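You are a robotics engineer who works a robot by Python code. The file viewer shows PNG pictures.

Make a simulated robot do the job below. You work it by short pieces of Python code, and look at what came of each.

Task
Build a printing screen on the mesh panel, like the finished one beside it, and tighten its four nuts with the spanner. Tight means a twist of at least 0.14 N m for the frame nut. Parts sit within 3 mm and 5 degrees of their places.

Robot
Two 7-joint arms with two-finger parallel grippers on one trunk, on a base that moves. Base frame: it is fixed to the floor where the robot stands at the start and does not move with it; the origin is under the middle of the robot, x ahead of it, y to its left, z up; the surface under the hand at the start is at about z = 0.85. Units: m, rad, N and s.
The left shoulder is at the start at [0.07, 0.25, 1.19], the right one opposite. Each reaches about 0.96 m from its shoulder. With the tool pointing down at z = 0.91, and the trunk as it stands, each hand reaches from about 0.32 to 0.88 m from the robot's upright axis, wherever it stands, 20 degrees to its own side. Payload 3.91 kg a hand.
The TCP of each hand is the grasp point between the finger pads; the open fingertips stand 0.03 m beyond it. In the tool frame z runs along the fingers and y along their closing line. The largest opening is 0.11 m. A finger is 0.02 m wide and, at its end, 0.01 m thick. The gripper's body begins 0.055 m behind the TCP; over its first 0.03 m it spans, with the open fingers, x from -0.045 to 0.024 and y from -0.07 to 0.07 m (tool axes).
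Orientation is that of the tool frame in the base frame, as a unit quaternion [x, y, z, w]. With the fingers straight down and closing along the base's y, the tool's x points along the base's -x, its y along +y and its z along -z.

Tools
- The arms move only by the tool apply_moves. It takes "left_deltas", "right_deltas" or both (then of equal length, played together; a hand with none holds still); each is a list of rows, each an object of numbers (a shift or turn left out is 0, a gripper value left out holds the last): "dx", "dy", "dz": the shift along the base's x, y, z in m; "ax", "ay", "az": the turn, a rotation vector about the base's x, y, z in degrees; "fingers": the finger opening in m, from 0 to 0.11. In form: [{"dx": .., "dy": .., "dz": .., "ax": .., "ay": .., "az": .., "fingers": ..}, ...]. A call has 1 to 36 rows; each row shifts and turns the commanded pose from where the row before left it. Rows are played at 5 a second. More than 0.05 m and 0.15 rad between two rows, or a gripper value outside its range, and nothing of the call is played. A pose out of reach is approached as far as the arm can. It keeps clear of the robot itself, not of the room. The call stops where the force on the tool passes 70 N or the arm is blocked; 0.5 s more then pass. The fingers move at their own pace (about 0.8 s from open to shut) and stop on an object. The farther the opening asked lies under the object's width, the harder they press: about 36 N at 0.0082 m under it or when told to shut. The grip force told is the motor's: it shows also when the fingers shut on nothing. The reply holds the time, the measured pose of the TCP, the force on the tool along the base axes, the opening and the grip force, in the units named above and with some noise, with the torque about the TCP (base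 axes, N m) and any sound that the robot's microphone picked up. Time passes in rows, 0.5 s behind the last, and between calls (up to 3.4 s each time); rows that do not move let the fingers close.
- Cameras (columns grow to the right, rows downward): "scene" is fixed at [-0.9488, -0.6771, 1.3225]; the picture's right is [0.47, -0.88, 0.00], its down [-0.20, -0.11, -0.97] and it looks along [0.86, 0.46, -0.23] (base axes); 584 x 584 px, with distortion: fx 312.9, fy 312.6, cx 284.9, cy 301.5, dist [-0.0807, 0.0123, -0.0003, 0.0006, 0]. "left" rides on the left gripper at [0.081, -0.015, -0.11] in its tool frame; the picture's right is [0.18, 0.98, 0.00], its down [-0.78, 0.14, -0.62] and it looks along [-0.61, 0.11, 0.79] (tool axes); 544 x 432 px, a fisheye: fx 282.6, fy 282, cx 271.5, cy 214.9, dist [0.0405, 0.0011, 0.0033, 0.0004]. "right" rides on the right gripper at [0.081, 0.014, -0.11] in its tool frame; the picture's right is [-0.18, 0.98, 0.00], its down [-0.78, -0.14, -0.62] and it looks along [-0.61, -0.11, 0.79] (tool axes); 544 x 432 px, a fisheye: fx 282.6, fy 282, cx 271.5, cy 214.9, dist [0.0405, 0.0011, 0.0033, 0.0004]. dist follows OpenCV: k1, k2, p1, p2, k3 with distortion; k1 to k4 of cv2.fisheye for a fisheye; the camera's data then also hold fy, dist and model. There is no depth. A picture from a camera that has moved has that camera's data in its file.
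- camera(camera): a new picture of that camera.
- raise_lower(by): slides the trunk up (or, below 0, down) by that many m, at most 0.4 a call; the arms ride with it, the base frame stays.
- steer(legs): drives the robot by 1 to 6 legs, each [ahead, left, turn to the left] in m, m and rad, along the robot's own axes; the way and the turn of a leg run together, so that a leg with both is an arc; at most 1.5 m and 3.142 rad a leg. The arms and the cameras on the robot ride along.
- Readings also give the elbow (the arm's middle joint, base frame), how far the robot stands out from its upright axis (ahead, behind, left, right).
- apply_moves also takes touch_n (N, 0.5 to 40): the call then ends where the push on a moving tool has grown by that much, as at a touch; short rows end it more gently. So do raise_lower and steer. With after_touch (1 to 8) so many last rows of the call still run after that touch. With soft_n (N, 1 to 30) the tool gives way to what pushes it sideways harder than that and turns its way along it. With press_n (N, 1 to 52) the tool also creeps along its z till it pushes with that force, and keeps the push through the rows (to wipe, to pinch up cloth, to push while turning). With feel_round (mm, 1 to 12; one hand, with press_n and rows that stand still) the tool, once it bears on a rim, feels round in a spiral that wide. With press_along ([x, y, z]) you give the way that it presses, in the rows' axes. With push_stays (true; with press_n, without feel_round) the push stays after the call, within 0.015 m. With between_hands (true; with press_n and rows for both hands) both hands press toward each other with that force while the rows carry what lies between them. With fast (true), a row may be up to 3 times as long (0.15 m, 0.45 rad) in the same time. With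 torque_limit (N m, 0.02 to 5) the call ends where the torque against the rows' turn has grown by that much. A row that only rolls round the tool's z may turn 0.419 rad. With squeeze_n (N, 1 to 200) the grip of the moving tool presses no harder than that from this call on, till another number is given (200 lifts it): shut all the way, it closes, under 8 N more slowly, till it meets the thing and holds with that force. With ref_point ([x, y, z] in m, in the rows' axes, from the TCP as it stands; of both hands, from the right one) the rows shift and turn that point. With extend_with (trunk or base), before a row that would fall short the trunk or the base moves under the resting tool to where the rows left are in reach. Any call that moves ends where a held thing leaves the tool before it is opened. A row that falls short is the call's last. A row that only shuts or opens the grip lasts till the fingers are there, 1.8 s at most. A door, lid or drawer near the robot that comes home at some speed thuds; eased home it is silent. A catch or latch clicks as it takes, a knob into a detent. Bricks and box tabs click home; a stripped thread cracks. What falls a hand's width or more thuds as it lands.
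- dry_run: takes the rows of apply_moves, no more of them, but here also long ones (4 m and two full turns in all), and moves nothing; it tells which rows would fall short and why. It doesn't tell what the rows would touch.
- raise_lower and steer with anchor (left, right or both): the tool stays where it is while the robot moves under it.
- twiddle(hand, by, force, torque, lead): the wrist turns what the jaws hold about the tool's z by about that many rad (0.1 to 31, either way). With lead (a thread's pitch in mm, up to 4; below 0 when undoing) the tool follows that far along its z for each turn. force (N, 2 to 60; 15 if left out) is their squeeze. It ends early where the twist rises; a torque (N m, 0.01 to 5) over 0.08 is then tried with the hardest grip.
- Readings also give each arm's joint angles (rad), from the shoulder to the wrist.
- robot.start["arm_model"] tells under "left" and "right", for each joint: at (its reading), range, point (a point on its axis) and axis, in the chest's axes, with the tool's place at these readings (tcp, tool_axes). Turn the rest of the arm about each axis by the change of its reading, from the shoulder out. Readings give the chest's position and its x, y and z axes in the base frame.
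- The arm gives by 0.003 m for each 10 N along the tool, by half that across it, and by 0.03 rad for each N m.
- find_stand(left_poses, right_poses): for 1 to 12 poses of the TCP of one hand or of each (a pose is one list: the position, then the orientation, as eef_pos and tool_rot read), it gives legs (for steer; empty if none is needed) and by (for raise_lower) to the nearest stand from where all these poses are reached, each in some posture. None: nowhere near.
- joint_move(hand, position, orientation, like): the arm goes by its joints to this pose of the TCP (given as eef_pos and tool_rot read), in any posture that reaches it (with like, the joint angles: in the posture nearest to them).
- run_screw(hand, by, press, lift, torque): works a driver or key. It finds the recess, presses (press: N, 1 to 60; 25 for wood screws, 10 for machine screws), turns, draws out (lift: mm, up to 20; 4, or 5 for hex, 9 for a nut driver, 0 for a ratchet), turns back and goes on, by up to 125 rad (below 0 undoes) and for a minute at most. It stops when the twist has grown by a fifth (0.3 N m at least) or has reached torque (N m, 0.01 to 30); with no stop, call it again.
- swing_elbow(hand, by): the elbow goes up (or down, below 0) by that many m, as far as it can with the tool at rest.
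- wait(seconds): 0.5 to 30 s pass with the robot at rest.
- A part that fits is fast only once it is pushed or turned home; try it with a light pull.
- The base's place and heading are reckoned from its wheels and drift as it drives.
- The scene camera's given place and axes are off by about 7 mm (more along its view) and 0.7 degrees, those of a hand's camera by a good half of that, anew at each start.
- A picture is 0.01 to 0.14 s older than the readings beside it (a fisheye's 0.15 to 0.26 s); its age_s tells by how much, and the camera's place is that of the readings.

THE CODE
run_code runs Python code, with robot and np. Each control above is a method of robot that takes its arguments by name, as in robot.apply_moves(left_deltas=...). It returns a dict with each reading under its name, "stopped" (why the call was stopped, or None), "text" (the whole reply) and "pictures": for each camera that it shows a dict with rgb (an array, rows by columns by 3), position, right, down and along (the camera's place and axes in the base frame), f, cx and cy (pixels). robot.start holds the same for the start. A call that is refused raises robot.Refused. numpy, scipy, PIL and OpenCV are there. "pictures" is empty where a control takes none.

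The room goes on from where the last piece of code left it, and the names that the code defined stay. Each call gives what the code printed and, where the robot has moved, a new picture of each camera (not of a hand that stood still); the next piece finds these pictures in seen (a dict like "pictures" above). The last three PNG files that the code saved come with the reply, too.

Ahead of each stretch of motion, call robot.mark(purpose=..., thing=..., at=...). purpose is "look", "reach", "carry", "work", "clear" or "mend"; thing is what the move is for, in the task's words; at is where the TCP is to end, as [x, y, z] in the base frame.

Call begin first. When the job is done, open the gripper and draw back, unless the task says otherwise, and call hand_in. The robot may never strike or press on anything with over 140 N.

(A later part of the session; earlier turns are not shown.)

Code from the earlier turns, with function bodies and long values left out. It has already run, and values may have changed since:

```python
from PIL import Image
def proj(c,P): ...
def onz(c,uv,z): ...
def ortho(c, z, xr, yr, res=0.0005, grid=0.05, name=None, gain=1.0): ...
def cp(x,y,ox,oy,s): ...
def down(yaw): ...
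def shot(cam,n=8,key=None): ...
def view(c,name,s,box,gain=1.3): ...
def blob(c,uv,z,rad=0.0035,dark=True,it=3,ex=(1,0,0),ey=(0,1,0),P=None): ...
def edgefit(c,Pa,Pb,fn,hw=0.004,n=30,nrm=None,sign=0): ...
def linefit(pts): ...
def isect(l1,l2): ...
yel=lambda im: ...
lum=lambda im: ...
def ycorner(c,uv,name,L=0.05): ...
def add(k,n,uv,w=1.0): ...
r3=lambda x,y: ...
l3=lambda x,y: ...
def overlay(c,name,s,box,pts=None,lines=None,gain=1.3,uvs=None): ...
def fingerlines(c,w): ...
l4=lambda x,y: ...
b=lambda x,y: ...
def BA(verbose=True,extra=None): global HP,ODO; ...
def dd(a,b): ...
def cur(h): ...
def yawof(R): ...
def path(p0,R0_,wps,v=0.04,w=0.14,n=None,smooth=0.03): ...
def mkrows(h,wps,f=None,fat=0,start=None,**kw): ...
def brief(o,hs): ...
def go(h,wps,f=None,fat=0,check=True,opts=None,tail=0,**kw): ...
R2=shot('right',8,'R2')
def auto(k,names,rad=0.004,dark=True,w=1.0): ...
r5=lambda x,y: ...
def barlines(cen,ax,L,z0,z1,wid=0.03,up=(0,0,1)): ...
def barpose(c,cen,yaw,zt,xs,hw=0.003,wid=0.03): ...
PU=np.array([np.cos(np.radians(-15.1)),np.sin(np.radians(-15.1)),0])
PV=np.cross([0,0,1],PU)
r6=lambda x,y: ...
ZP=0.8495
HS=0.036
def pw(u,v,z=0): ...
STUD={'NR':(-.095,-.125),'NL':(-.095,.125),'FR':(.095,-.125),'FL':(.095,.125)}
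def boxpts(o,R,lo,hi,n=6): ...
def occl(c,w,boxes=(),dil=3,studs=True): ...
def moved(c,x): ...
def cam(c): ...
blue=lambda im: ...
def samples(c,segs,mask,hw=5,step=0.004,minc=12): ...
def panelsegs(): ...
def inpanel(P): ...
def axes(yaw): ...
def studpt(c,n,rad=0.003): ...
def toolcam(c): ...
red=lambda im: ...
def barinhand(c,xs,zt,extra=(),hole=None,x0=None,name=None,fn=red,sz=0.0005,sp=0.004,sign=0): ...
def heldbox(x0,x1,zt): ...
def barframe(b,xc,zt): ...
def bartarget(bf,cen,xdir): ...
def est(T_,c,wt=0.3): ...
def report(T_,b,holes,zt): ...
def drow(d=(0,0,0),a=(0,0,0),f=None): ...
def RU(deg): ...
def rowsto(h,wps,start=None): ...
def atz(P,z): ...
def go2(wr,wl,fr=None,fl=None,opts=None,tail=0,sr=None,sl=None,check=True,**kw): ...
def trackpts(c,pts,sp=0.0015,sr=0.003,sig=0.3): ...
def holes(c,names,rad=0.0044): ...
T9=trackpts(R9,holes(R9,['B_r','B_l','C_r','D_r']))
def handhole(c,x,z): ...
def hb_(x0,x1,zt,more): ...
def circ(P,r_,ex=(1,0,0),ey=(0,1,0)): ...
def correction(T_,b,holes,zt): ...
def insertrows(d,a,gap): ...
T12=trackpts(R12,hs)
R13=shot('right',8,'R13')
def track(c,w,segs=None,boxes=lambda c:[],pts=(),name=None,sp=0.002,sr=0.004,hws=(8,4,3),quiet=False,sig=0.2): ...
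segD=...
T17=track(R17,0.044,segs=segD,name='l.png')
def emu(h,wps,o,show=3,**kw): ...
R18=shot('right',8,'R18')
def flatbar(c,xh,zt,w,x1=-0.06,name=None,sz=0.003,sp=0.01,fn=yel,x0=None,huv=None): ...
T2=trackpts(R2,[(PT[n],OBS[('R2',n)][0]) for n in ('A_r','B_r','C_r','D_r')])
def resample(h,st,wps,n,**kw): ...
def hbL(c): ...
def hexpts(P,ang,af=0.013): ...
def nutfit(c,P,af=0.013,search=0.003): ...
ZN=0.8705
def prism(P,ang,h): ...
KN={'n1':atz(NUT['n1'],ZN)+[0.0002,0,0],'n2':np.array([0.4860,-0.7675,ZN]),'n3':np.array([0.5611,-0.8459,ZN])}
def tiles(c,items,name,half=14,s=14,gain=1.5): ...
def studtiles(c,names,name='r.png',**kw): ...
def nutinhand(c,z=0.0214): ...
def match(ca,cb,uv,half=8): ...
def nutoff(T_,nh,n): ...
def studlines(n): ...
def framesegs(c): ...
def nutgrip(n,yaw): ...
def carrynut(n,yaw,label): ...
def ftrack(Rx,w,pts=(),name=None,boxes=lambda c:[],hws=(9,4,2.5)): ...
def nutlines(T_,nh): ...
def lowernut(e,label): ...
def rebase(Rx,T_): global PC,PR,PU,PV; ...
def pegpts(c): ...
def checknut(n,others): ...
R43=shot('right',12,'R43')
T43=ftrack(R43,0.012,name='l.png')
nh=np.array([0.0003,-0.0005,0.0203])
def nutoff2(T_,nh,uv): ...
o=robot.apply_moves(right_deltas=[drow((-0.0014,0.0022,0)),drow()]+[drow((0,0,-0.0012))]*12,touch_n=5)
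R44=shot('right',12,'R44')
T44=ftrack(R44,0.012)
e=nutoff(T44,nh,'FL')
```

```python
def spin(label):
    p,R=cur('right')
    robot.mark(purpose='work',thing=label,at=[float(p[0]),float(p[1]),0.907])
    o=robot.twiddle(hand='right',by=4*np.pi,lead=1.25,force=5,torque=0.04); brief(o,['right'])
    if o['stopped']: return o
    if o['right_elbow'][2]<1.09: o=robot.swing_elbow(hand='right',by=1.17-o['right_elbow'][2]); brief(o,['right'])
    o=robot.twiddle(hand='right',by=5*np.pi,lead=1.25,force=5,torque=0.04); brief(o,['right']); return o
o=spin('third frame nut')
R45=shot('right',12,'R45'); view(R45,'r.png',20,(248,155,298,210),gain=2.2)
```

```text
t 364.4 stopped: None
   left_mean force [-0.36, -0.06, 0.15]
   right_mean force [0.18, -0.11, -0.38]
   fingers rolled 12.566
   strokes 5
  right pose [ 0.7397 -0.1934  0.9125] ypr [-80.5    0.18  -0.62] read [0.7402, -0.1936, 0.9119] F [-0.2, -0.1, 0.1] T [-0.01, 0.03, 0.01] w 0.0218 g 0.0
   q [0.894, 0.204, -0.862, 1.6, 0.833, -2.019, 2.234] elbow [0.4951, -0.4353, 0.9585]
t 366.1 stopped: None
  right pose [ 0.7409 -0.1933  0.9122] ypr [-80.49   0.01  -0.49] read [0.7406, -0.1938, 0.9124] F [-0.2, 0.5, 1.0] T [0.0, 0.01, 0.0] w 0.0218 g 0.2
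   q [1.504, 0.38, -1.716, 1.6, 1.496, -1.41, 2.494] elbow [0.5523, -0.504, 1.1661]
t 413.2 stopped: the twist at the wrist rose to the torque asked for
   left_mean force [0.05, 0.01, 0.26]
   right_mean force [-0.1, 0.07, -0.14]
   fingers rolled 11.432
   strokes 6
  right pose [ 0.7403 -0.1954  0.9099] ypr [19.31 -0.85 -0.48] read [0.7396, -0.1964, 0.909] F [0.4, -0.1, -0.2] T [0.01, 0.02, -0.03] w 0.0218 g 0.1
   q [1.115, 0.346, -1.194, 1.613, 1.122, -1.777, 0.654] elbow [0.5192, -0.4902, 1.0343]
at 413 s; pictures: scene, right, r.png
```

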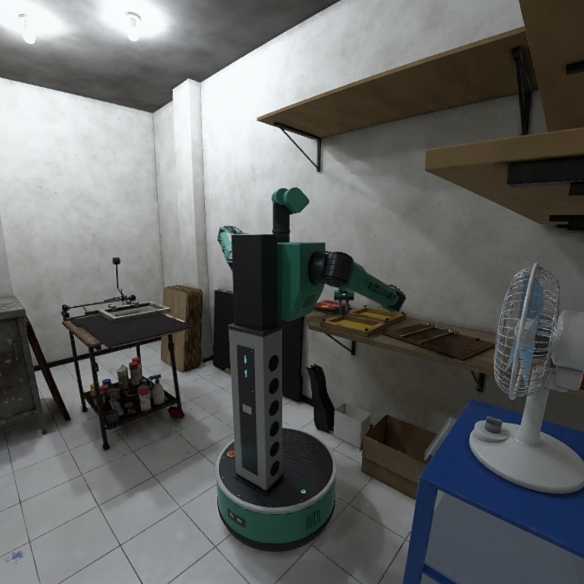

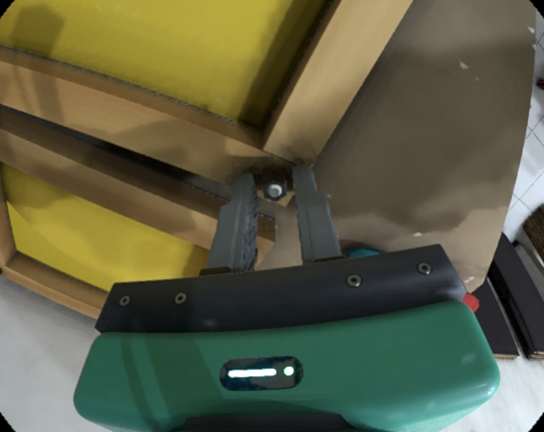

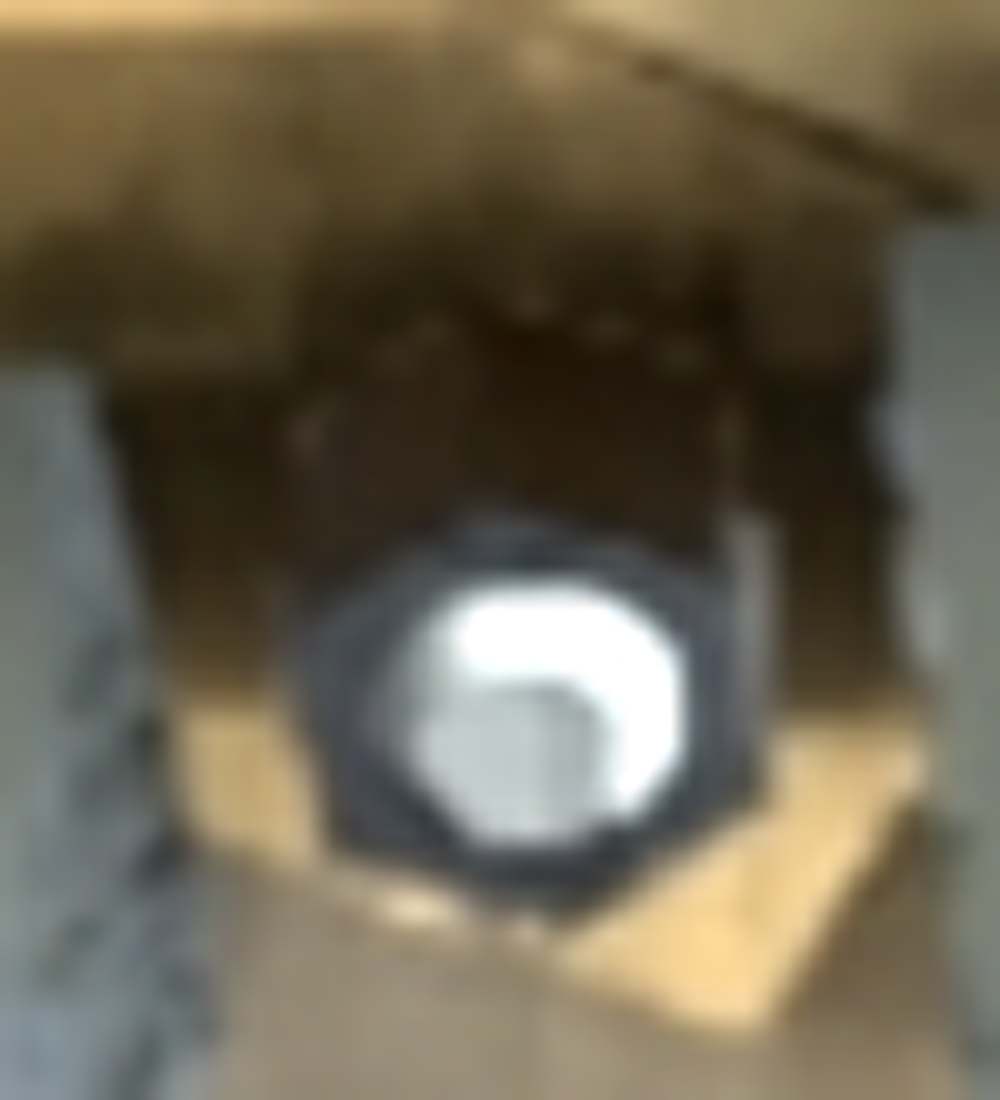

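```python
T45=ftrack(R45,0.022,hws=(12,5,2.5)); rebase(R45,T45)
p,R=cur('right')
robot.mark(purpose='reach',thing='fourth frame nut',at=[float(KN['n4'][0]),float(KN['n4'][1]),0.892])
o=go('right',[(atz(p,0.955),R),(atz(KN['n4'],0.955)+PV*0.03,down(68)),(atz(KN['n4'],0.915),down(70))],f=0.024,fat=3,v=0.042,smooth=0.02,tail=2)
```

```text
track: n 127 med 0.06 corr mm/mrad [-0.   2.5 -0.1  9.4 -4.4  6.7] sd [0.65 0.13 1.03 2.39 2.72 1.3 ] bias -0.04 {0: (42, -0.01), 1: (21, -0.03), 2: (41, 0.01), 3: (23, -0.05)} pts []
panel moved mm [ 1.3322 -4.6667  0.    ] heading -15.664838806497851
t 418.3 stopped: None
   left_mean force [0.23, -0.23, 0.11]
   right_mean force [0.24, -0.05, -0.32]
   right joints allow a turn about the tool's z of [4.538, -1.396]
  right pose [ 0.6106 -0.8672  0.9153] ypr [70.07 -0.02  0.22] read [0.6116, -0.8677, 0.9149] F [0.9, -0.1, -1.3] T [-0.02, 0.0, 0.0] w 0.0243 g 0.0
   q [1.127, 1.248, -1.161, 1.037, 1.463, -1.487, -1.6] elbow [0.2714, -0.7116, 1.1389]
at 418 s; pictures: scene, right
```

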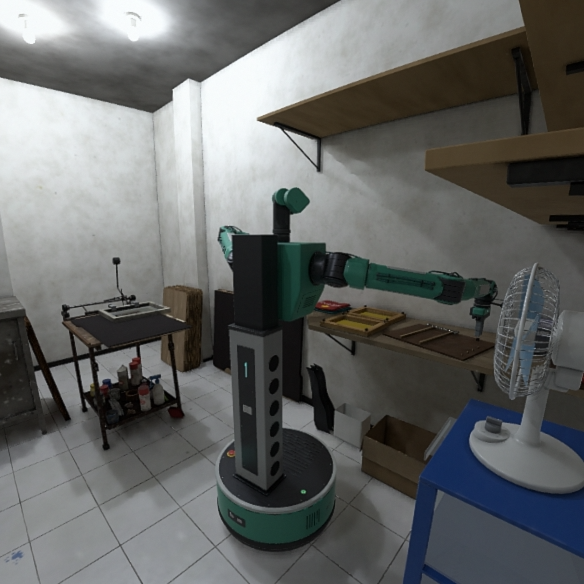

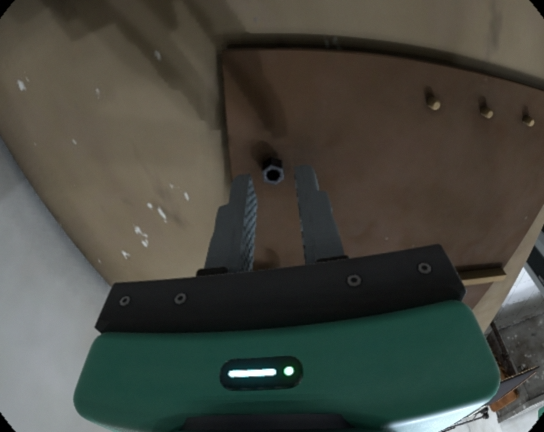

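```python
R46=shot('right',10,'R46'); c=cam(R46)
f=nutfit(c,KN['n4']); print(f)
T46=trackpts(R46,[(KN['n4'],proj(c,f[0])[0])]+pegpts(c)[1:3],sig=0.6,sp=0.001)
KN['n4']=onz(T46,proj(c,f[0]),ZN)[0]; print(KN['n4'],T46['tool'][0])
```

```text
(array([ 0.6129, -0.8656,  0.8705]), np.float64(39.18323932664815), np.float64(0.012767900583179104), np.float64(0.008250870876270511), np.float64(31.68755063445503))
corr [-0.5 -1.7  0.9 -0.6  0.2  1.6] res [-0.4  0.2 -0.2 -0.6  1.9  0.1]
[ 0.6127 -0.8669  0.8705] [ 0.6101 -0.869   0.9162]
at 418 s; pictures: none, as the robot has not moved
```

```python
yw=f[1]+30; gN=nutgrip('n4',yw)+[0,0,0.002]
robot.mark(purpose='reach',thing='fourth frame nut',at=[float(a) for a in gN])
o=go('right',[(gN,down(yw))],start=est(T46,R46),v=0.012,tail=2)
R47=shot('right',10,'R47'); c=cam(R47); f=nutfit(c,KN['n4'])
T47=trackpts(R47,[(KN['n4'],proj(c,f[0])[0])]+pegpts(c)[-2:],sig=0.6,sp=0.001); p,R=T47['tool']; nh=R.T@(onz(T47,proj(c,f[0]),ZN)[0]-p); print(nh,f[1],proj(c,f[0]))
```

```text
t 419.6 stopped: None
   left_mean force [-0.19, 0.15, -0.13]
   right_mean force [0.38, 0.32, -0.1]
   right joints allow a turn about the tool's z of [4.538, -1.396]
  right pose [ 0.6136 -0.8637  0.892 ] ypr [68.97 -0.14 -0.12] read [0.6131, -0.8637, 0.8909] F [0.1, 0.1, 0.2] T [0.02, 0.01, 0.03] w 0.0243 g 0.0
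   q [1.124, 1.241, -1.222, 1.037, 1.489, -1.426, -1.573] elbow [0.2746, -0.7103, 1.1359]
corr [-1.5  0.3  0.7 -0.4 -0.5  1.3] res [-0.   0.3 -0.5 -0.7  1.7  0.2]
[ 0.0032 -0.0017  0.0222] 39.93542959058046 [[271.1664 186.6457]]
at 420 s; pictures: scene, right
```

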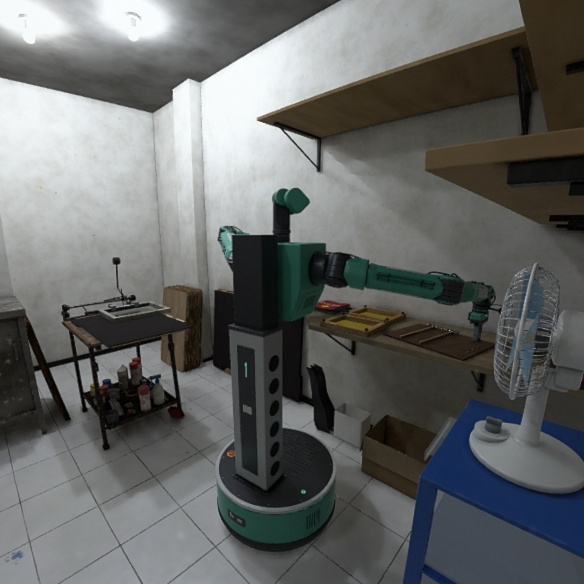

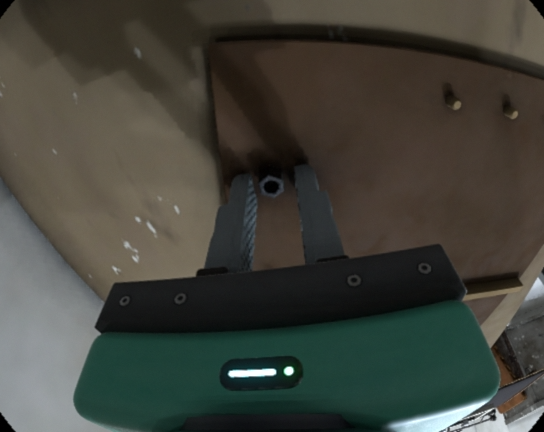

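```python
p,R=cur('right'); dv=R.apply([0.0026,-0.0010,0])
o=robot.apply_moves(right_deltas=[drow(dv/2,f=0.019),drow(dv/2),drow(),drow(f=0.0)]); brief(o,['right'])
R48=shot('right',10,'R48'); nh=nutinhand(R48,0.022)
if 0.011<o['right_width']<0.0135: o=carrynut('FR',135,'fourth frame nut')
```

```text
t 420.8 stopped: None
   left_mean force [0.2, -0.15, 0.07]
   right_mean force [-0.46, -0.07, 0.01]
   right joints allow a turn about the tool's z of [4.538, -1.396]
  right pose [ 0.6138 -0.8674  0.8916] ypr [68.9  -0.15  0.09] read [0.6134, -0.8676, 0.8908] F [0.3, 0.3, -0.6] T [0.01, -0.01, 0.02] w 0.0121 g 35.5
   q [1.127, 1.234, -1.22, 1.016, 1.489, -1.431, -1.587] elbow [0.2741, -0.7127, 1.1365]
nut in hand [0.0014 0.0003 0.022 ] 0.008725769994797634
t 425.5 stopped: None
   left_mean force [-0.06, 0.1, 0.08]
   right_mean force [-0.17, -0.1, 0.12]
   right joints allow a turn about the tool's z of [4.712, -1.396]
  right pose [ 0.6736 -0.4371  0.9386] ypr [135.18   0.    -0.2 ] read [0.674, -0.4363, 0.9388] F [0.4, 0.5, -0.5] T [0.0, -0.03, -0.02] w 0.012 g 35.4
   q [1.204, 0.946, -1.267, 1.857, 1.363, -1.632, -1.63] elbow [0.3857, -0.6696, 1.1123]
at 426 s; pictures: scene, right
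```

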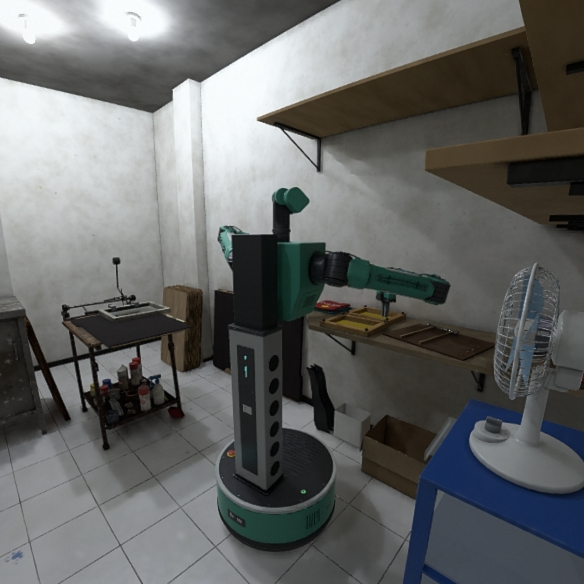

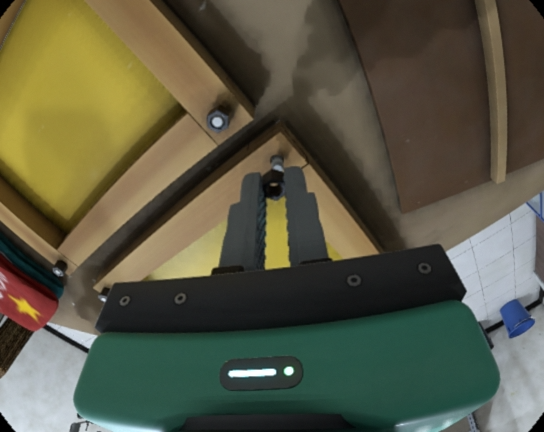

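```python
R49=shot('right',12,'R49'); T49=ftrack(R49,0.012,name='l.png')
overlay(T49,'s.png',16,(245,140,305,210),lines=studlines('FR')+nutlines(T49,nh),gain=1.8); e=nutoff(T49,nh,'FR')
```

```text
track: n 75 med 0.05 corr mm/mrad [ 3.6  1.2 -0.9  3.1  0.5  2.3] sd [0.54 0.43 1.42 4.22 4.85 1.57] bias -0.06 {2: (54, -0.01), 3: (1, 0.01), 7: (20, 0.04)} pts []
stud - nut bottom, mm [ -2.9445   1.1269 -18.2073] ypr [135.312    0.0284  -0.0238]
at 426 s; pictures: l.png, s.png
```

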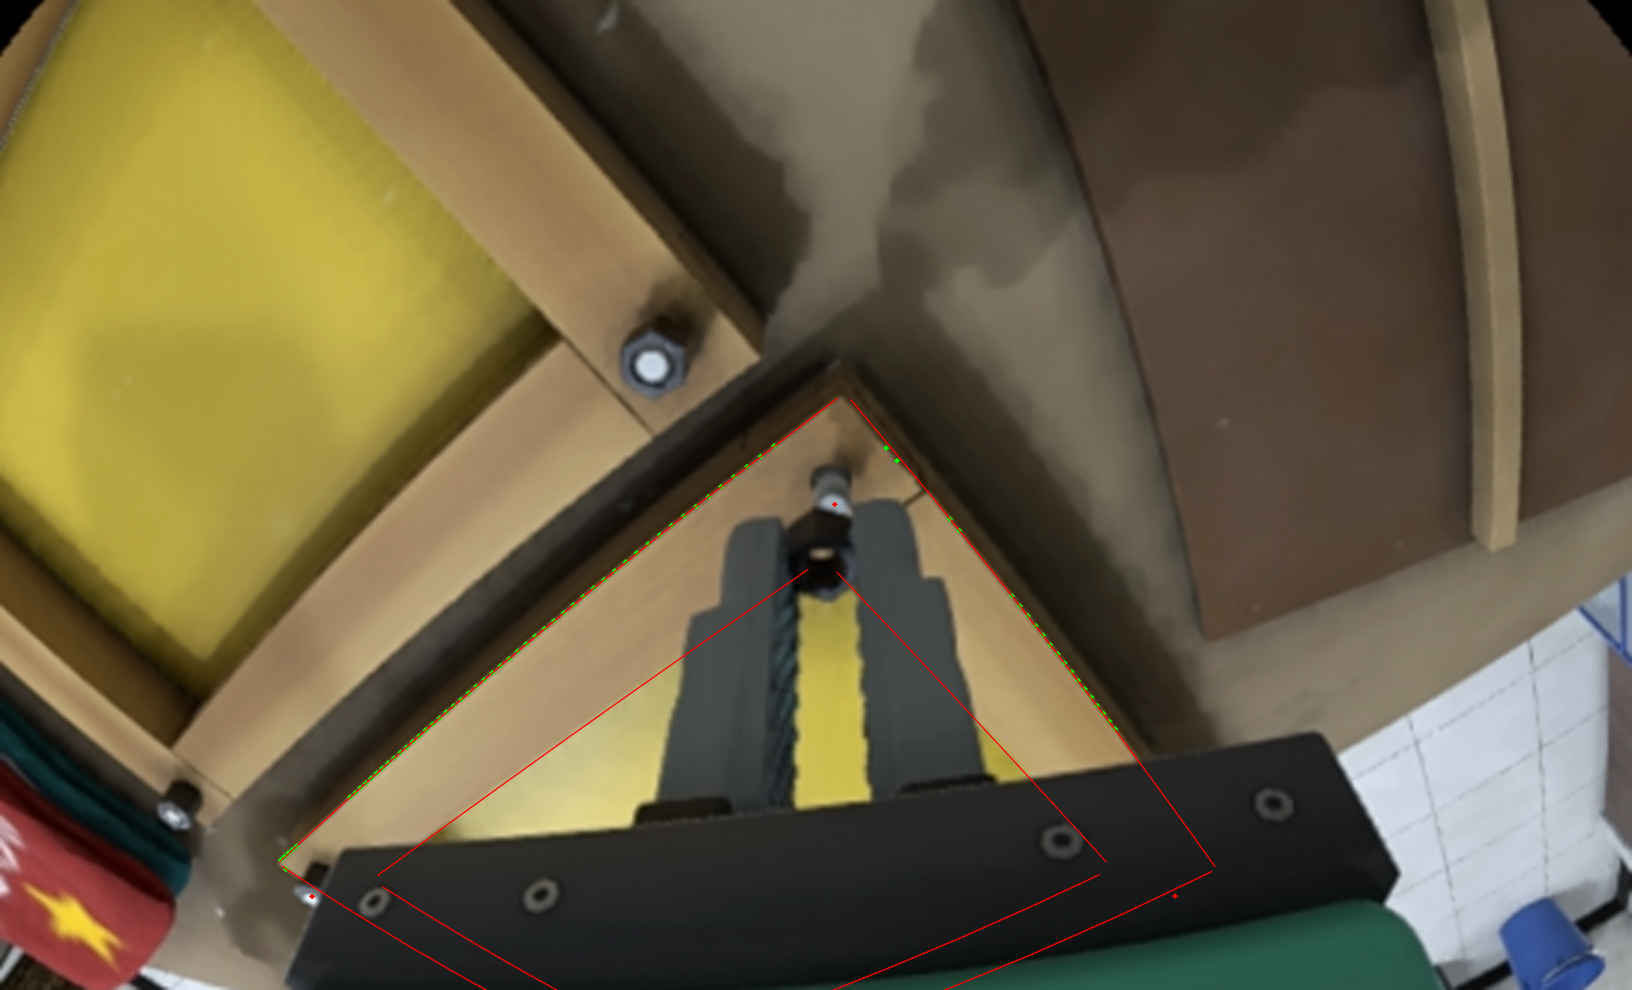

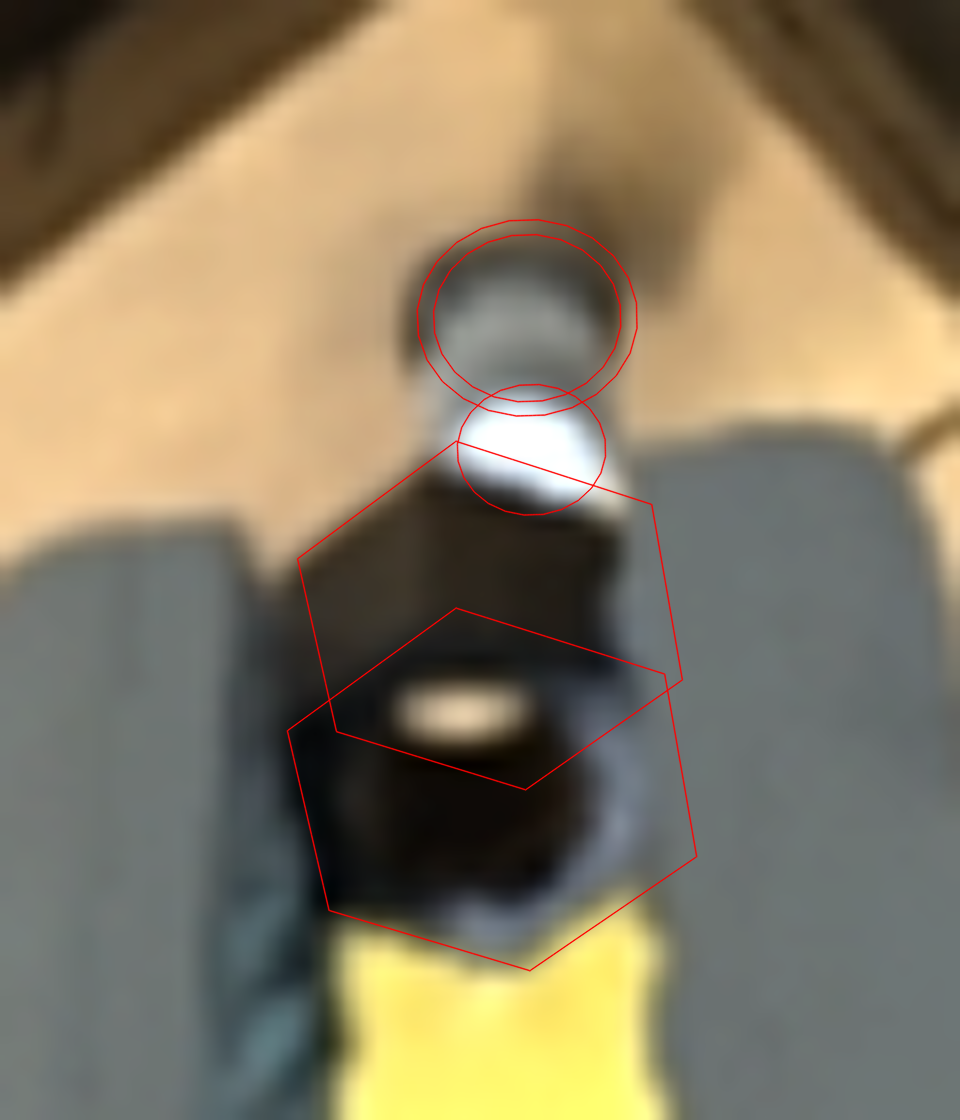

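```python
rg=lambda im:(im[...,0]-im[...,1])*2
def framesegs(c):
    S=[]
    for sg in (1,-1):
        S.append((pw(sg*.08,-.105,.024),pw(sg*.08,.105,.024),sg*PU,lambda im:im[...,2]*0.6+(im[...,0]-im[...,1])*1.5,1))
        S.append((pw(-.075,sg*.11,.024),pw(.075,sg*.11,.024),sg*PV,lambda im:im[...,2]*0.6+(im[...,0]-im[...,1])*1.5,1))
        S.append((pw(sg*.11,-.138,.024),pw(sg*.11,.138,.024),-sg*PU,(lambda im:im[...,0]-im[...,2]*0.6),1))
        S.append((pw(-.108,sg*.14,.024),pw(.108,sg*.14,.024),-sg*PV,red,1))
    return S
T49=ftrack(R49,0.012); print(T49['tool'][0])
mA=onz(T49,blob(T49,(216.5,121.5),ZP+HS,0.003,False)[0],ZP+HS)[0]; mB=onz(T49,(57.5,271.7),ZP+HS)[0]; print(np.linalg.norm(mA-mB),inpanel(mA))
tiles(T49,[(pw(*STUD['FL'],HS),[circ(pw(*STUD['FL'],HS),0.003)]),(mB,[circ(mB,0.003)]),(pw(*STUD['FR'],HS),studlines('FR'))],'r.png',half=12,s=18)
nh=np.array([0.0012,-0.0007,0.022]); e=nutoff(T49,nh,'FR')
```

```text
track: n 81 med 0.05 corr mm/mrad [4.4 0.  2.9 5.4 0.9 1.8] sd [0.68 0.82 2.41 4.39 4.92 1.61] bias 0.15 {0: (5, -0.85), 2: (53, -0.02), 7: (23, 0.03)} pts []
[ 0.678  -0.437   0.9415]
0.25828325091961407 [ 0.1433 -0.1161  0.036 ]
stud - nut bottom, mm [ -4.3314   1.3228 -22.0085] ypr [135.2843   0.0523   0.1122]
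at 426 s; pictures: r.png
```

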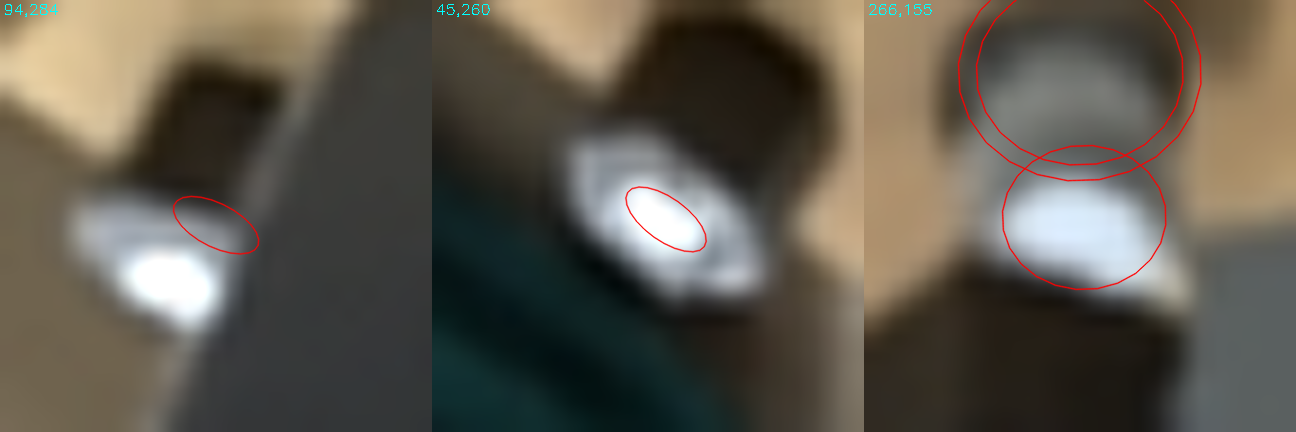

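```python
oFL=np.round(proj(T49,pw(*STUD['FL'],HS))[0]).astype(int)-12
pts=[(pw(*STUD['FL'],HS),cp(170,282,oFL[0],oFL[1],18)),(pw(*STUD['FR'],HS),cp(216,254,266,155,18))]
T49=ftrack(R49,0.012,pts=pts); print(T49['tool'][0])
mA=onz(T49,blob(T49,(216.5,121.5),ZP+HS,0.003,False)[0],ZP+HS)[0]; mB=onz(T49,(57.5,271.7),ZP+HS)[0]; print(np.linalg.norm(mA-mB))
e=nutoff2(T49,nh,pts[1][1])
if 0.014<-e[2]<0.021:
    o=lowernut(e+PV*0.001,'fourth frame nut')
    R50=shot('right',12,'R50'); view(R50,'s.png',16,(245,140,305,210),gain=2.2)
```

```text
track: n 74 med 0.04 corr mm/mrad [ 3.1  1.3 -3.1  6.  -0.1  1.2] sd [0.42 0.24 0.8  2.7  4.79 1.02] bias -0.24 {0: (1, 0.44), 2: (53, 0.02), 3: (1, -1.12), 7: (19, 0.03)} pts [array([-0.03, -0.03]), array([-0.03, -0.1 ])]
[ 0.6767 -0.4357  0.9355]
0.24936300671629907
stud - nut bottom, mm [ -3.1375   0.0686 -15.9913]
t 428.9 stopped: stopped in row 15 (right hand): the force on the tool changed by as much as was asked; the commanded pose now lies on the row's line, as far along as the tool got
   right joints allow a turn about the tool's z of [4.712, -1.396]
   stopped in row 15 (right hand) the force on the tool changed by as much as was asked; the commanded pose now lies on the row's line, as far along as the tool got
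  right pose [ 0.672  -0.4353  0.9146] ypr [135.22   0.09  -0.2 ] read [0.6715, -0.4354, 0.9133] F [0.1, 1.3, -0.6] T [0.03, 0.05, 0.01] w 0.012 g 35.5
   q [1.166, 0.942, -1.281, 1.852, 1.33, -1.593, -1.632] elbow [0.3774, -0.6666, 1.1013]
at 429 s; pictures: scene, right, s.png
```

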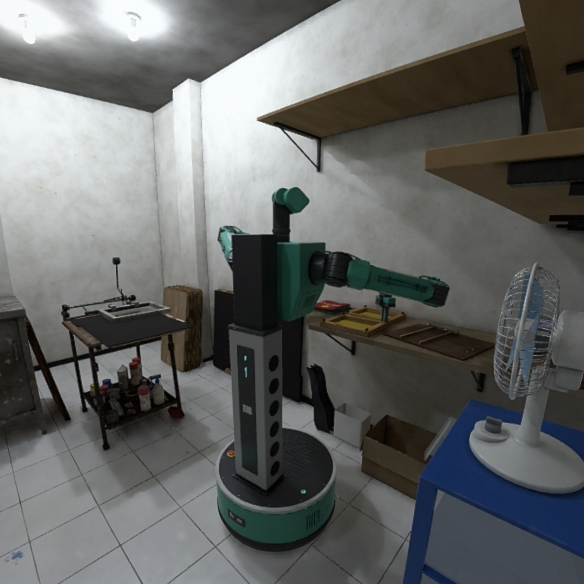

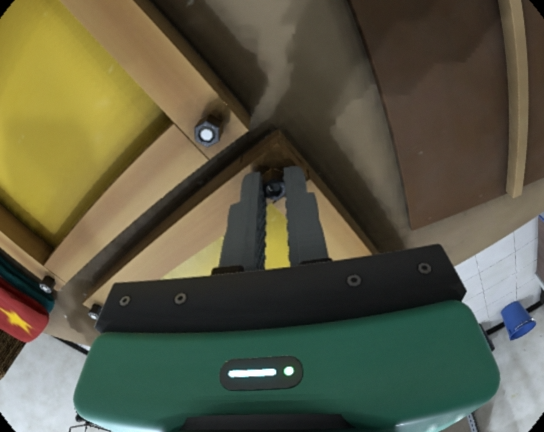

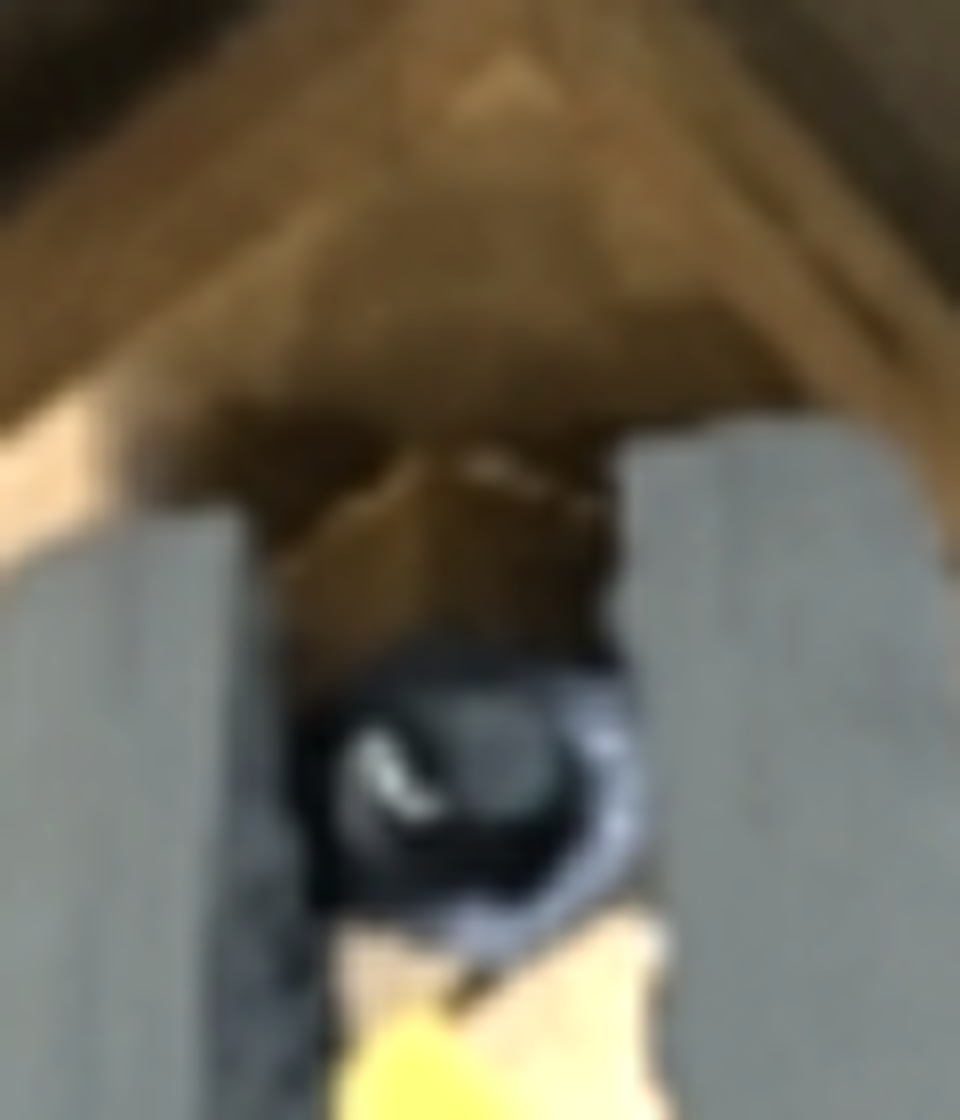

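```python
o=spin('fourth frame nut')
R51=shot('right',12,'R51'); view(R51,'r.png',20,(248,155,298,210),gain=2.2)
```

```text
t 464.0 stopped: None
   left_mean force [0.11, 0.11, 0.21]
   right_mean force [0.33, -0.24, -0.08]
   fingers rolled 12.566
   strokes 5
  right pose [ 0.6694 -0.437   0.9136] ypr [-45.87  -0.38  -0.16] read [0.669, -0.4378, 0.9126] F [0.2, 0.2, 0.7] T [0.01, 0.0, 0.04] w 0.0219 g 0.0
   q [0.74, 0.766, -0.684, 1.861, 1.059, -1.913, 1.395] elbow [0.3654, -0.6206, 0.9886]
t 465.8 stopped: None
  right pose [ 0.6694 -0.4374  0.9135] ypr [-45.9   -0.42  -0.26] read [0.6691, -0.4382, 0.9125] F [-0.6, -0.6, 0.2] T [-0.01, 0.0, 0.0] w 0.0219 g 0.1
   q [1.464, 0.969, -1.681, 1.859, 1.445, -1.395, 1.562] elbow [0.3868, -0.6712, 1.1696]
t 513.1 stopped: the twist at the wrist rose to the torque asked for
   left_mean force [0.07, 0.16, 0.05]
   right_mean force [0.34, -0.16, 0.16]
   fingers rolled 11.397
   strokes 6
  right pose [ 0.6685 -0.4386  0.9126] ypr [62.09 -0.63 -0.25] read [0.6696, -0.4388, 0.9116] F [0.8, 0.0, -0.1] T [-0.01, -0.04, 0.0] w 0.0219 g 0.0
   q [1.014, 0.923, -1.094, 1.862, 1.253, -1.667, -0.386] elbow [0.3697, -0.6606, 1.0716]
at 513 s; pictures: scene, right, r.png
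```

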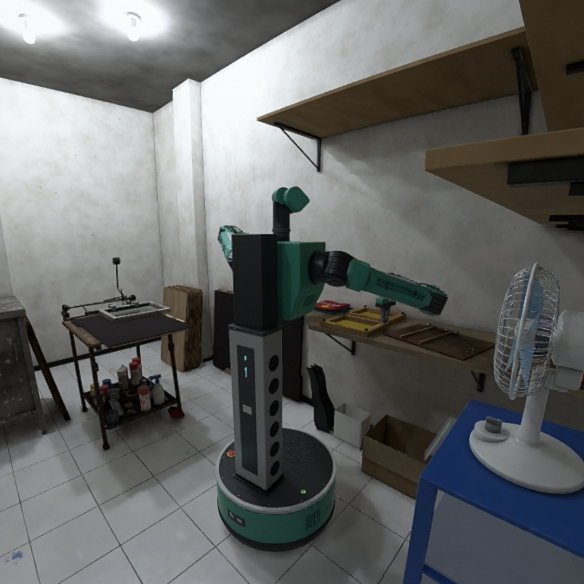

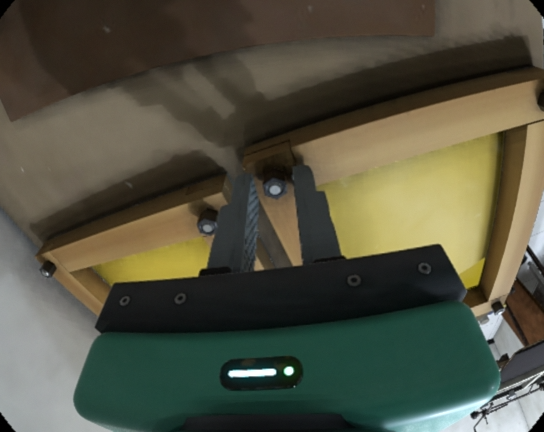

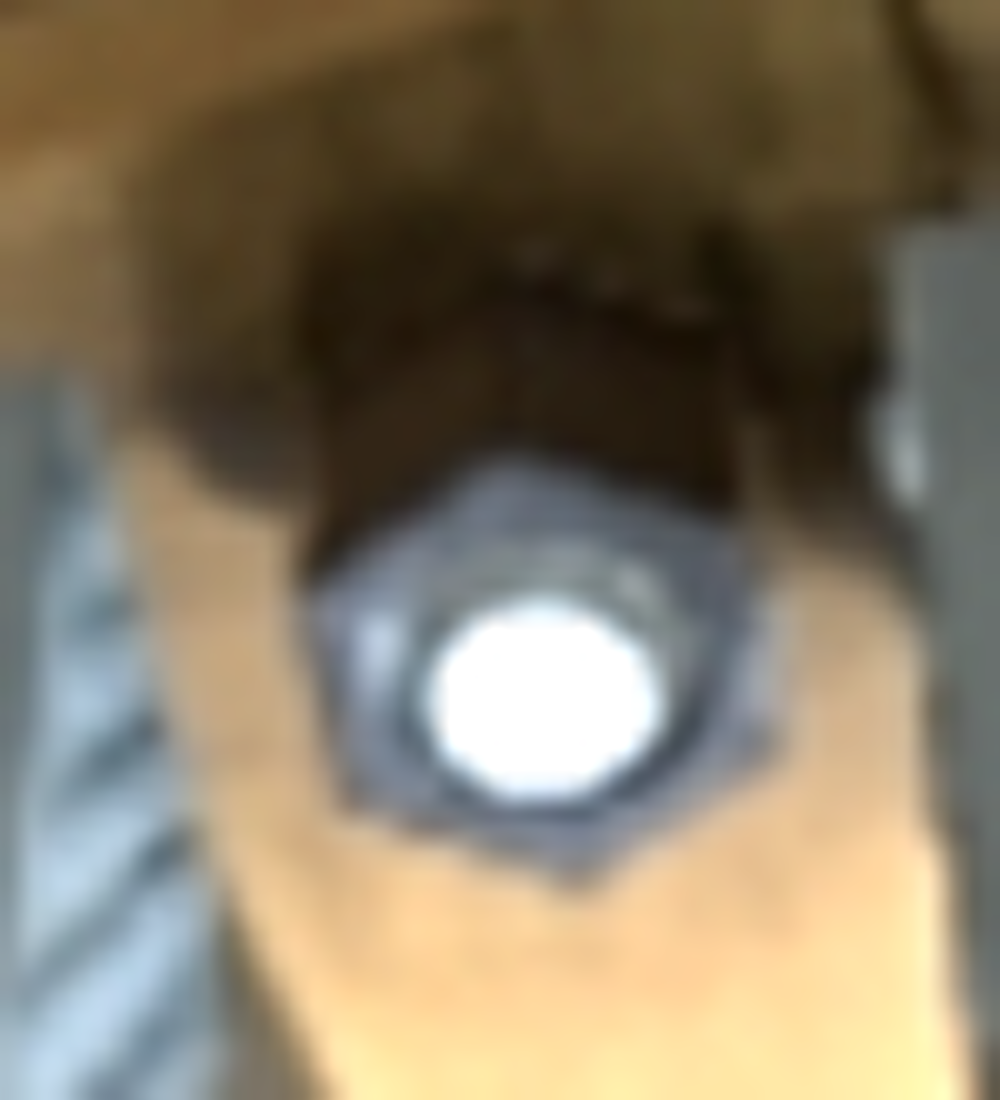

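```python
T51=ftrack(R51,0.022,hws=(12,5,2.5)); rebase(R51,T51)
T18=track(R18,0.03,segs=segD,hws=(6,3,2.5)); T13=cam(R13)
J=np.array([0.666,-0.779,0.873])
ims=[]
for T_ in (T2,T9,T12,T17):
    ims.append(ortho(T_,0.873,(J[0]-.02,J[0]+.02),(J[1]-.02,J[1]+.02),0.0001,grid=0.005,gain=1.5)[:399,:399])
Image.fromarray(np.hstack(ims)).save('r.png')
view(R18,'l.png',10,(100,80,220,260),gain=1.6)
view(R2,'s.png',9,(15,140,125,285),gain=1.6)
```

```text
track: n 159 med 0.08 corr mm/mrad [ 5.6  3.2 -1.2  5.6 -0.3 17.7] sd [0.4  0.17 0.36 1.86 3.58 1.75] bias 0.22 {2: (10, -0.01), 4: (43, -0.01), 5: (33, -0.03), 6: (37, 0.04), 7: (36, 0.0)} pts []
panel moved mm [-1.7018 -6.8499  0.    ] heading -16.678720219090298
track: n 37 med 0.04 corr mm/mrad [ 0.   0.1 -0.7  0.3 -0.1  1.7] sd [0.13 0.1  0.7  3.84 3.96 1.75] bias -0.01 {0: (15, -0.01), 1: (16, 0.01), 2: (6, 0.0)} pts []
at 513 s; pictures: r.png, l.png, s.png
```

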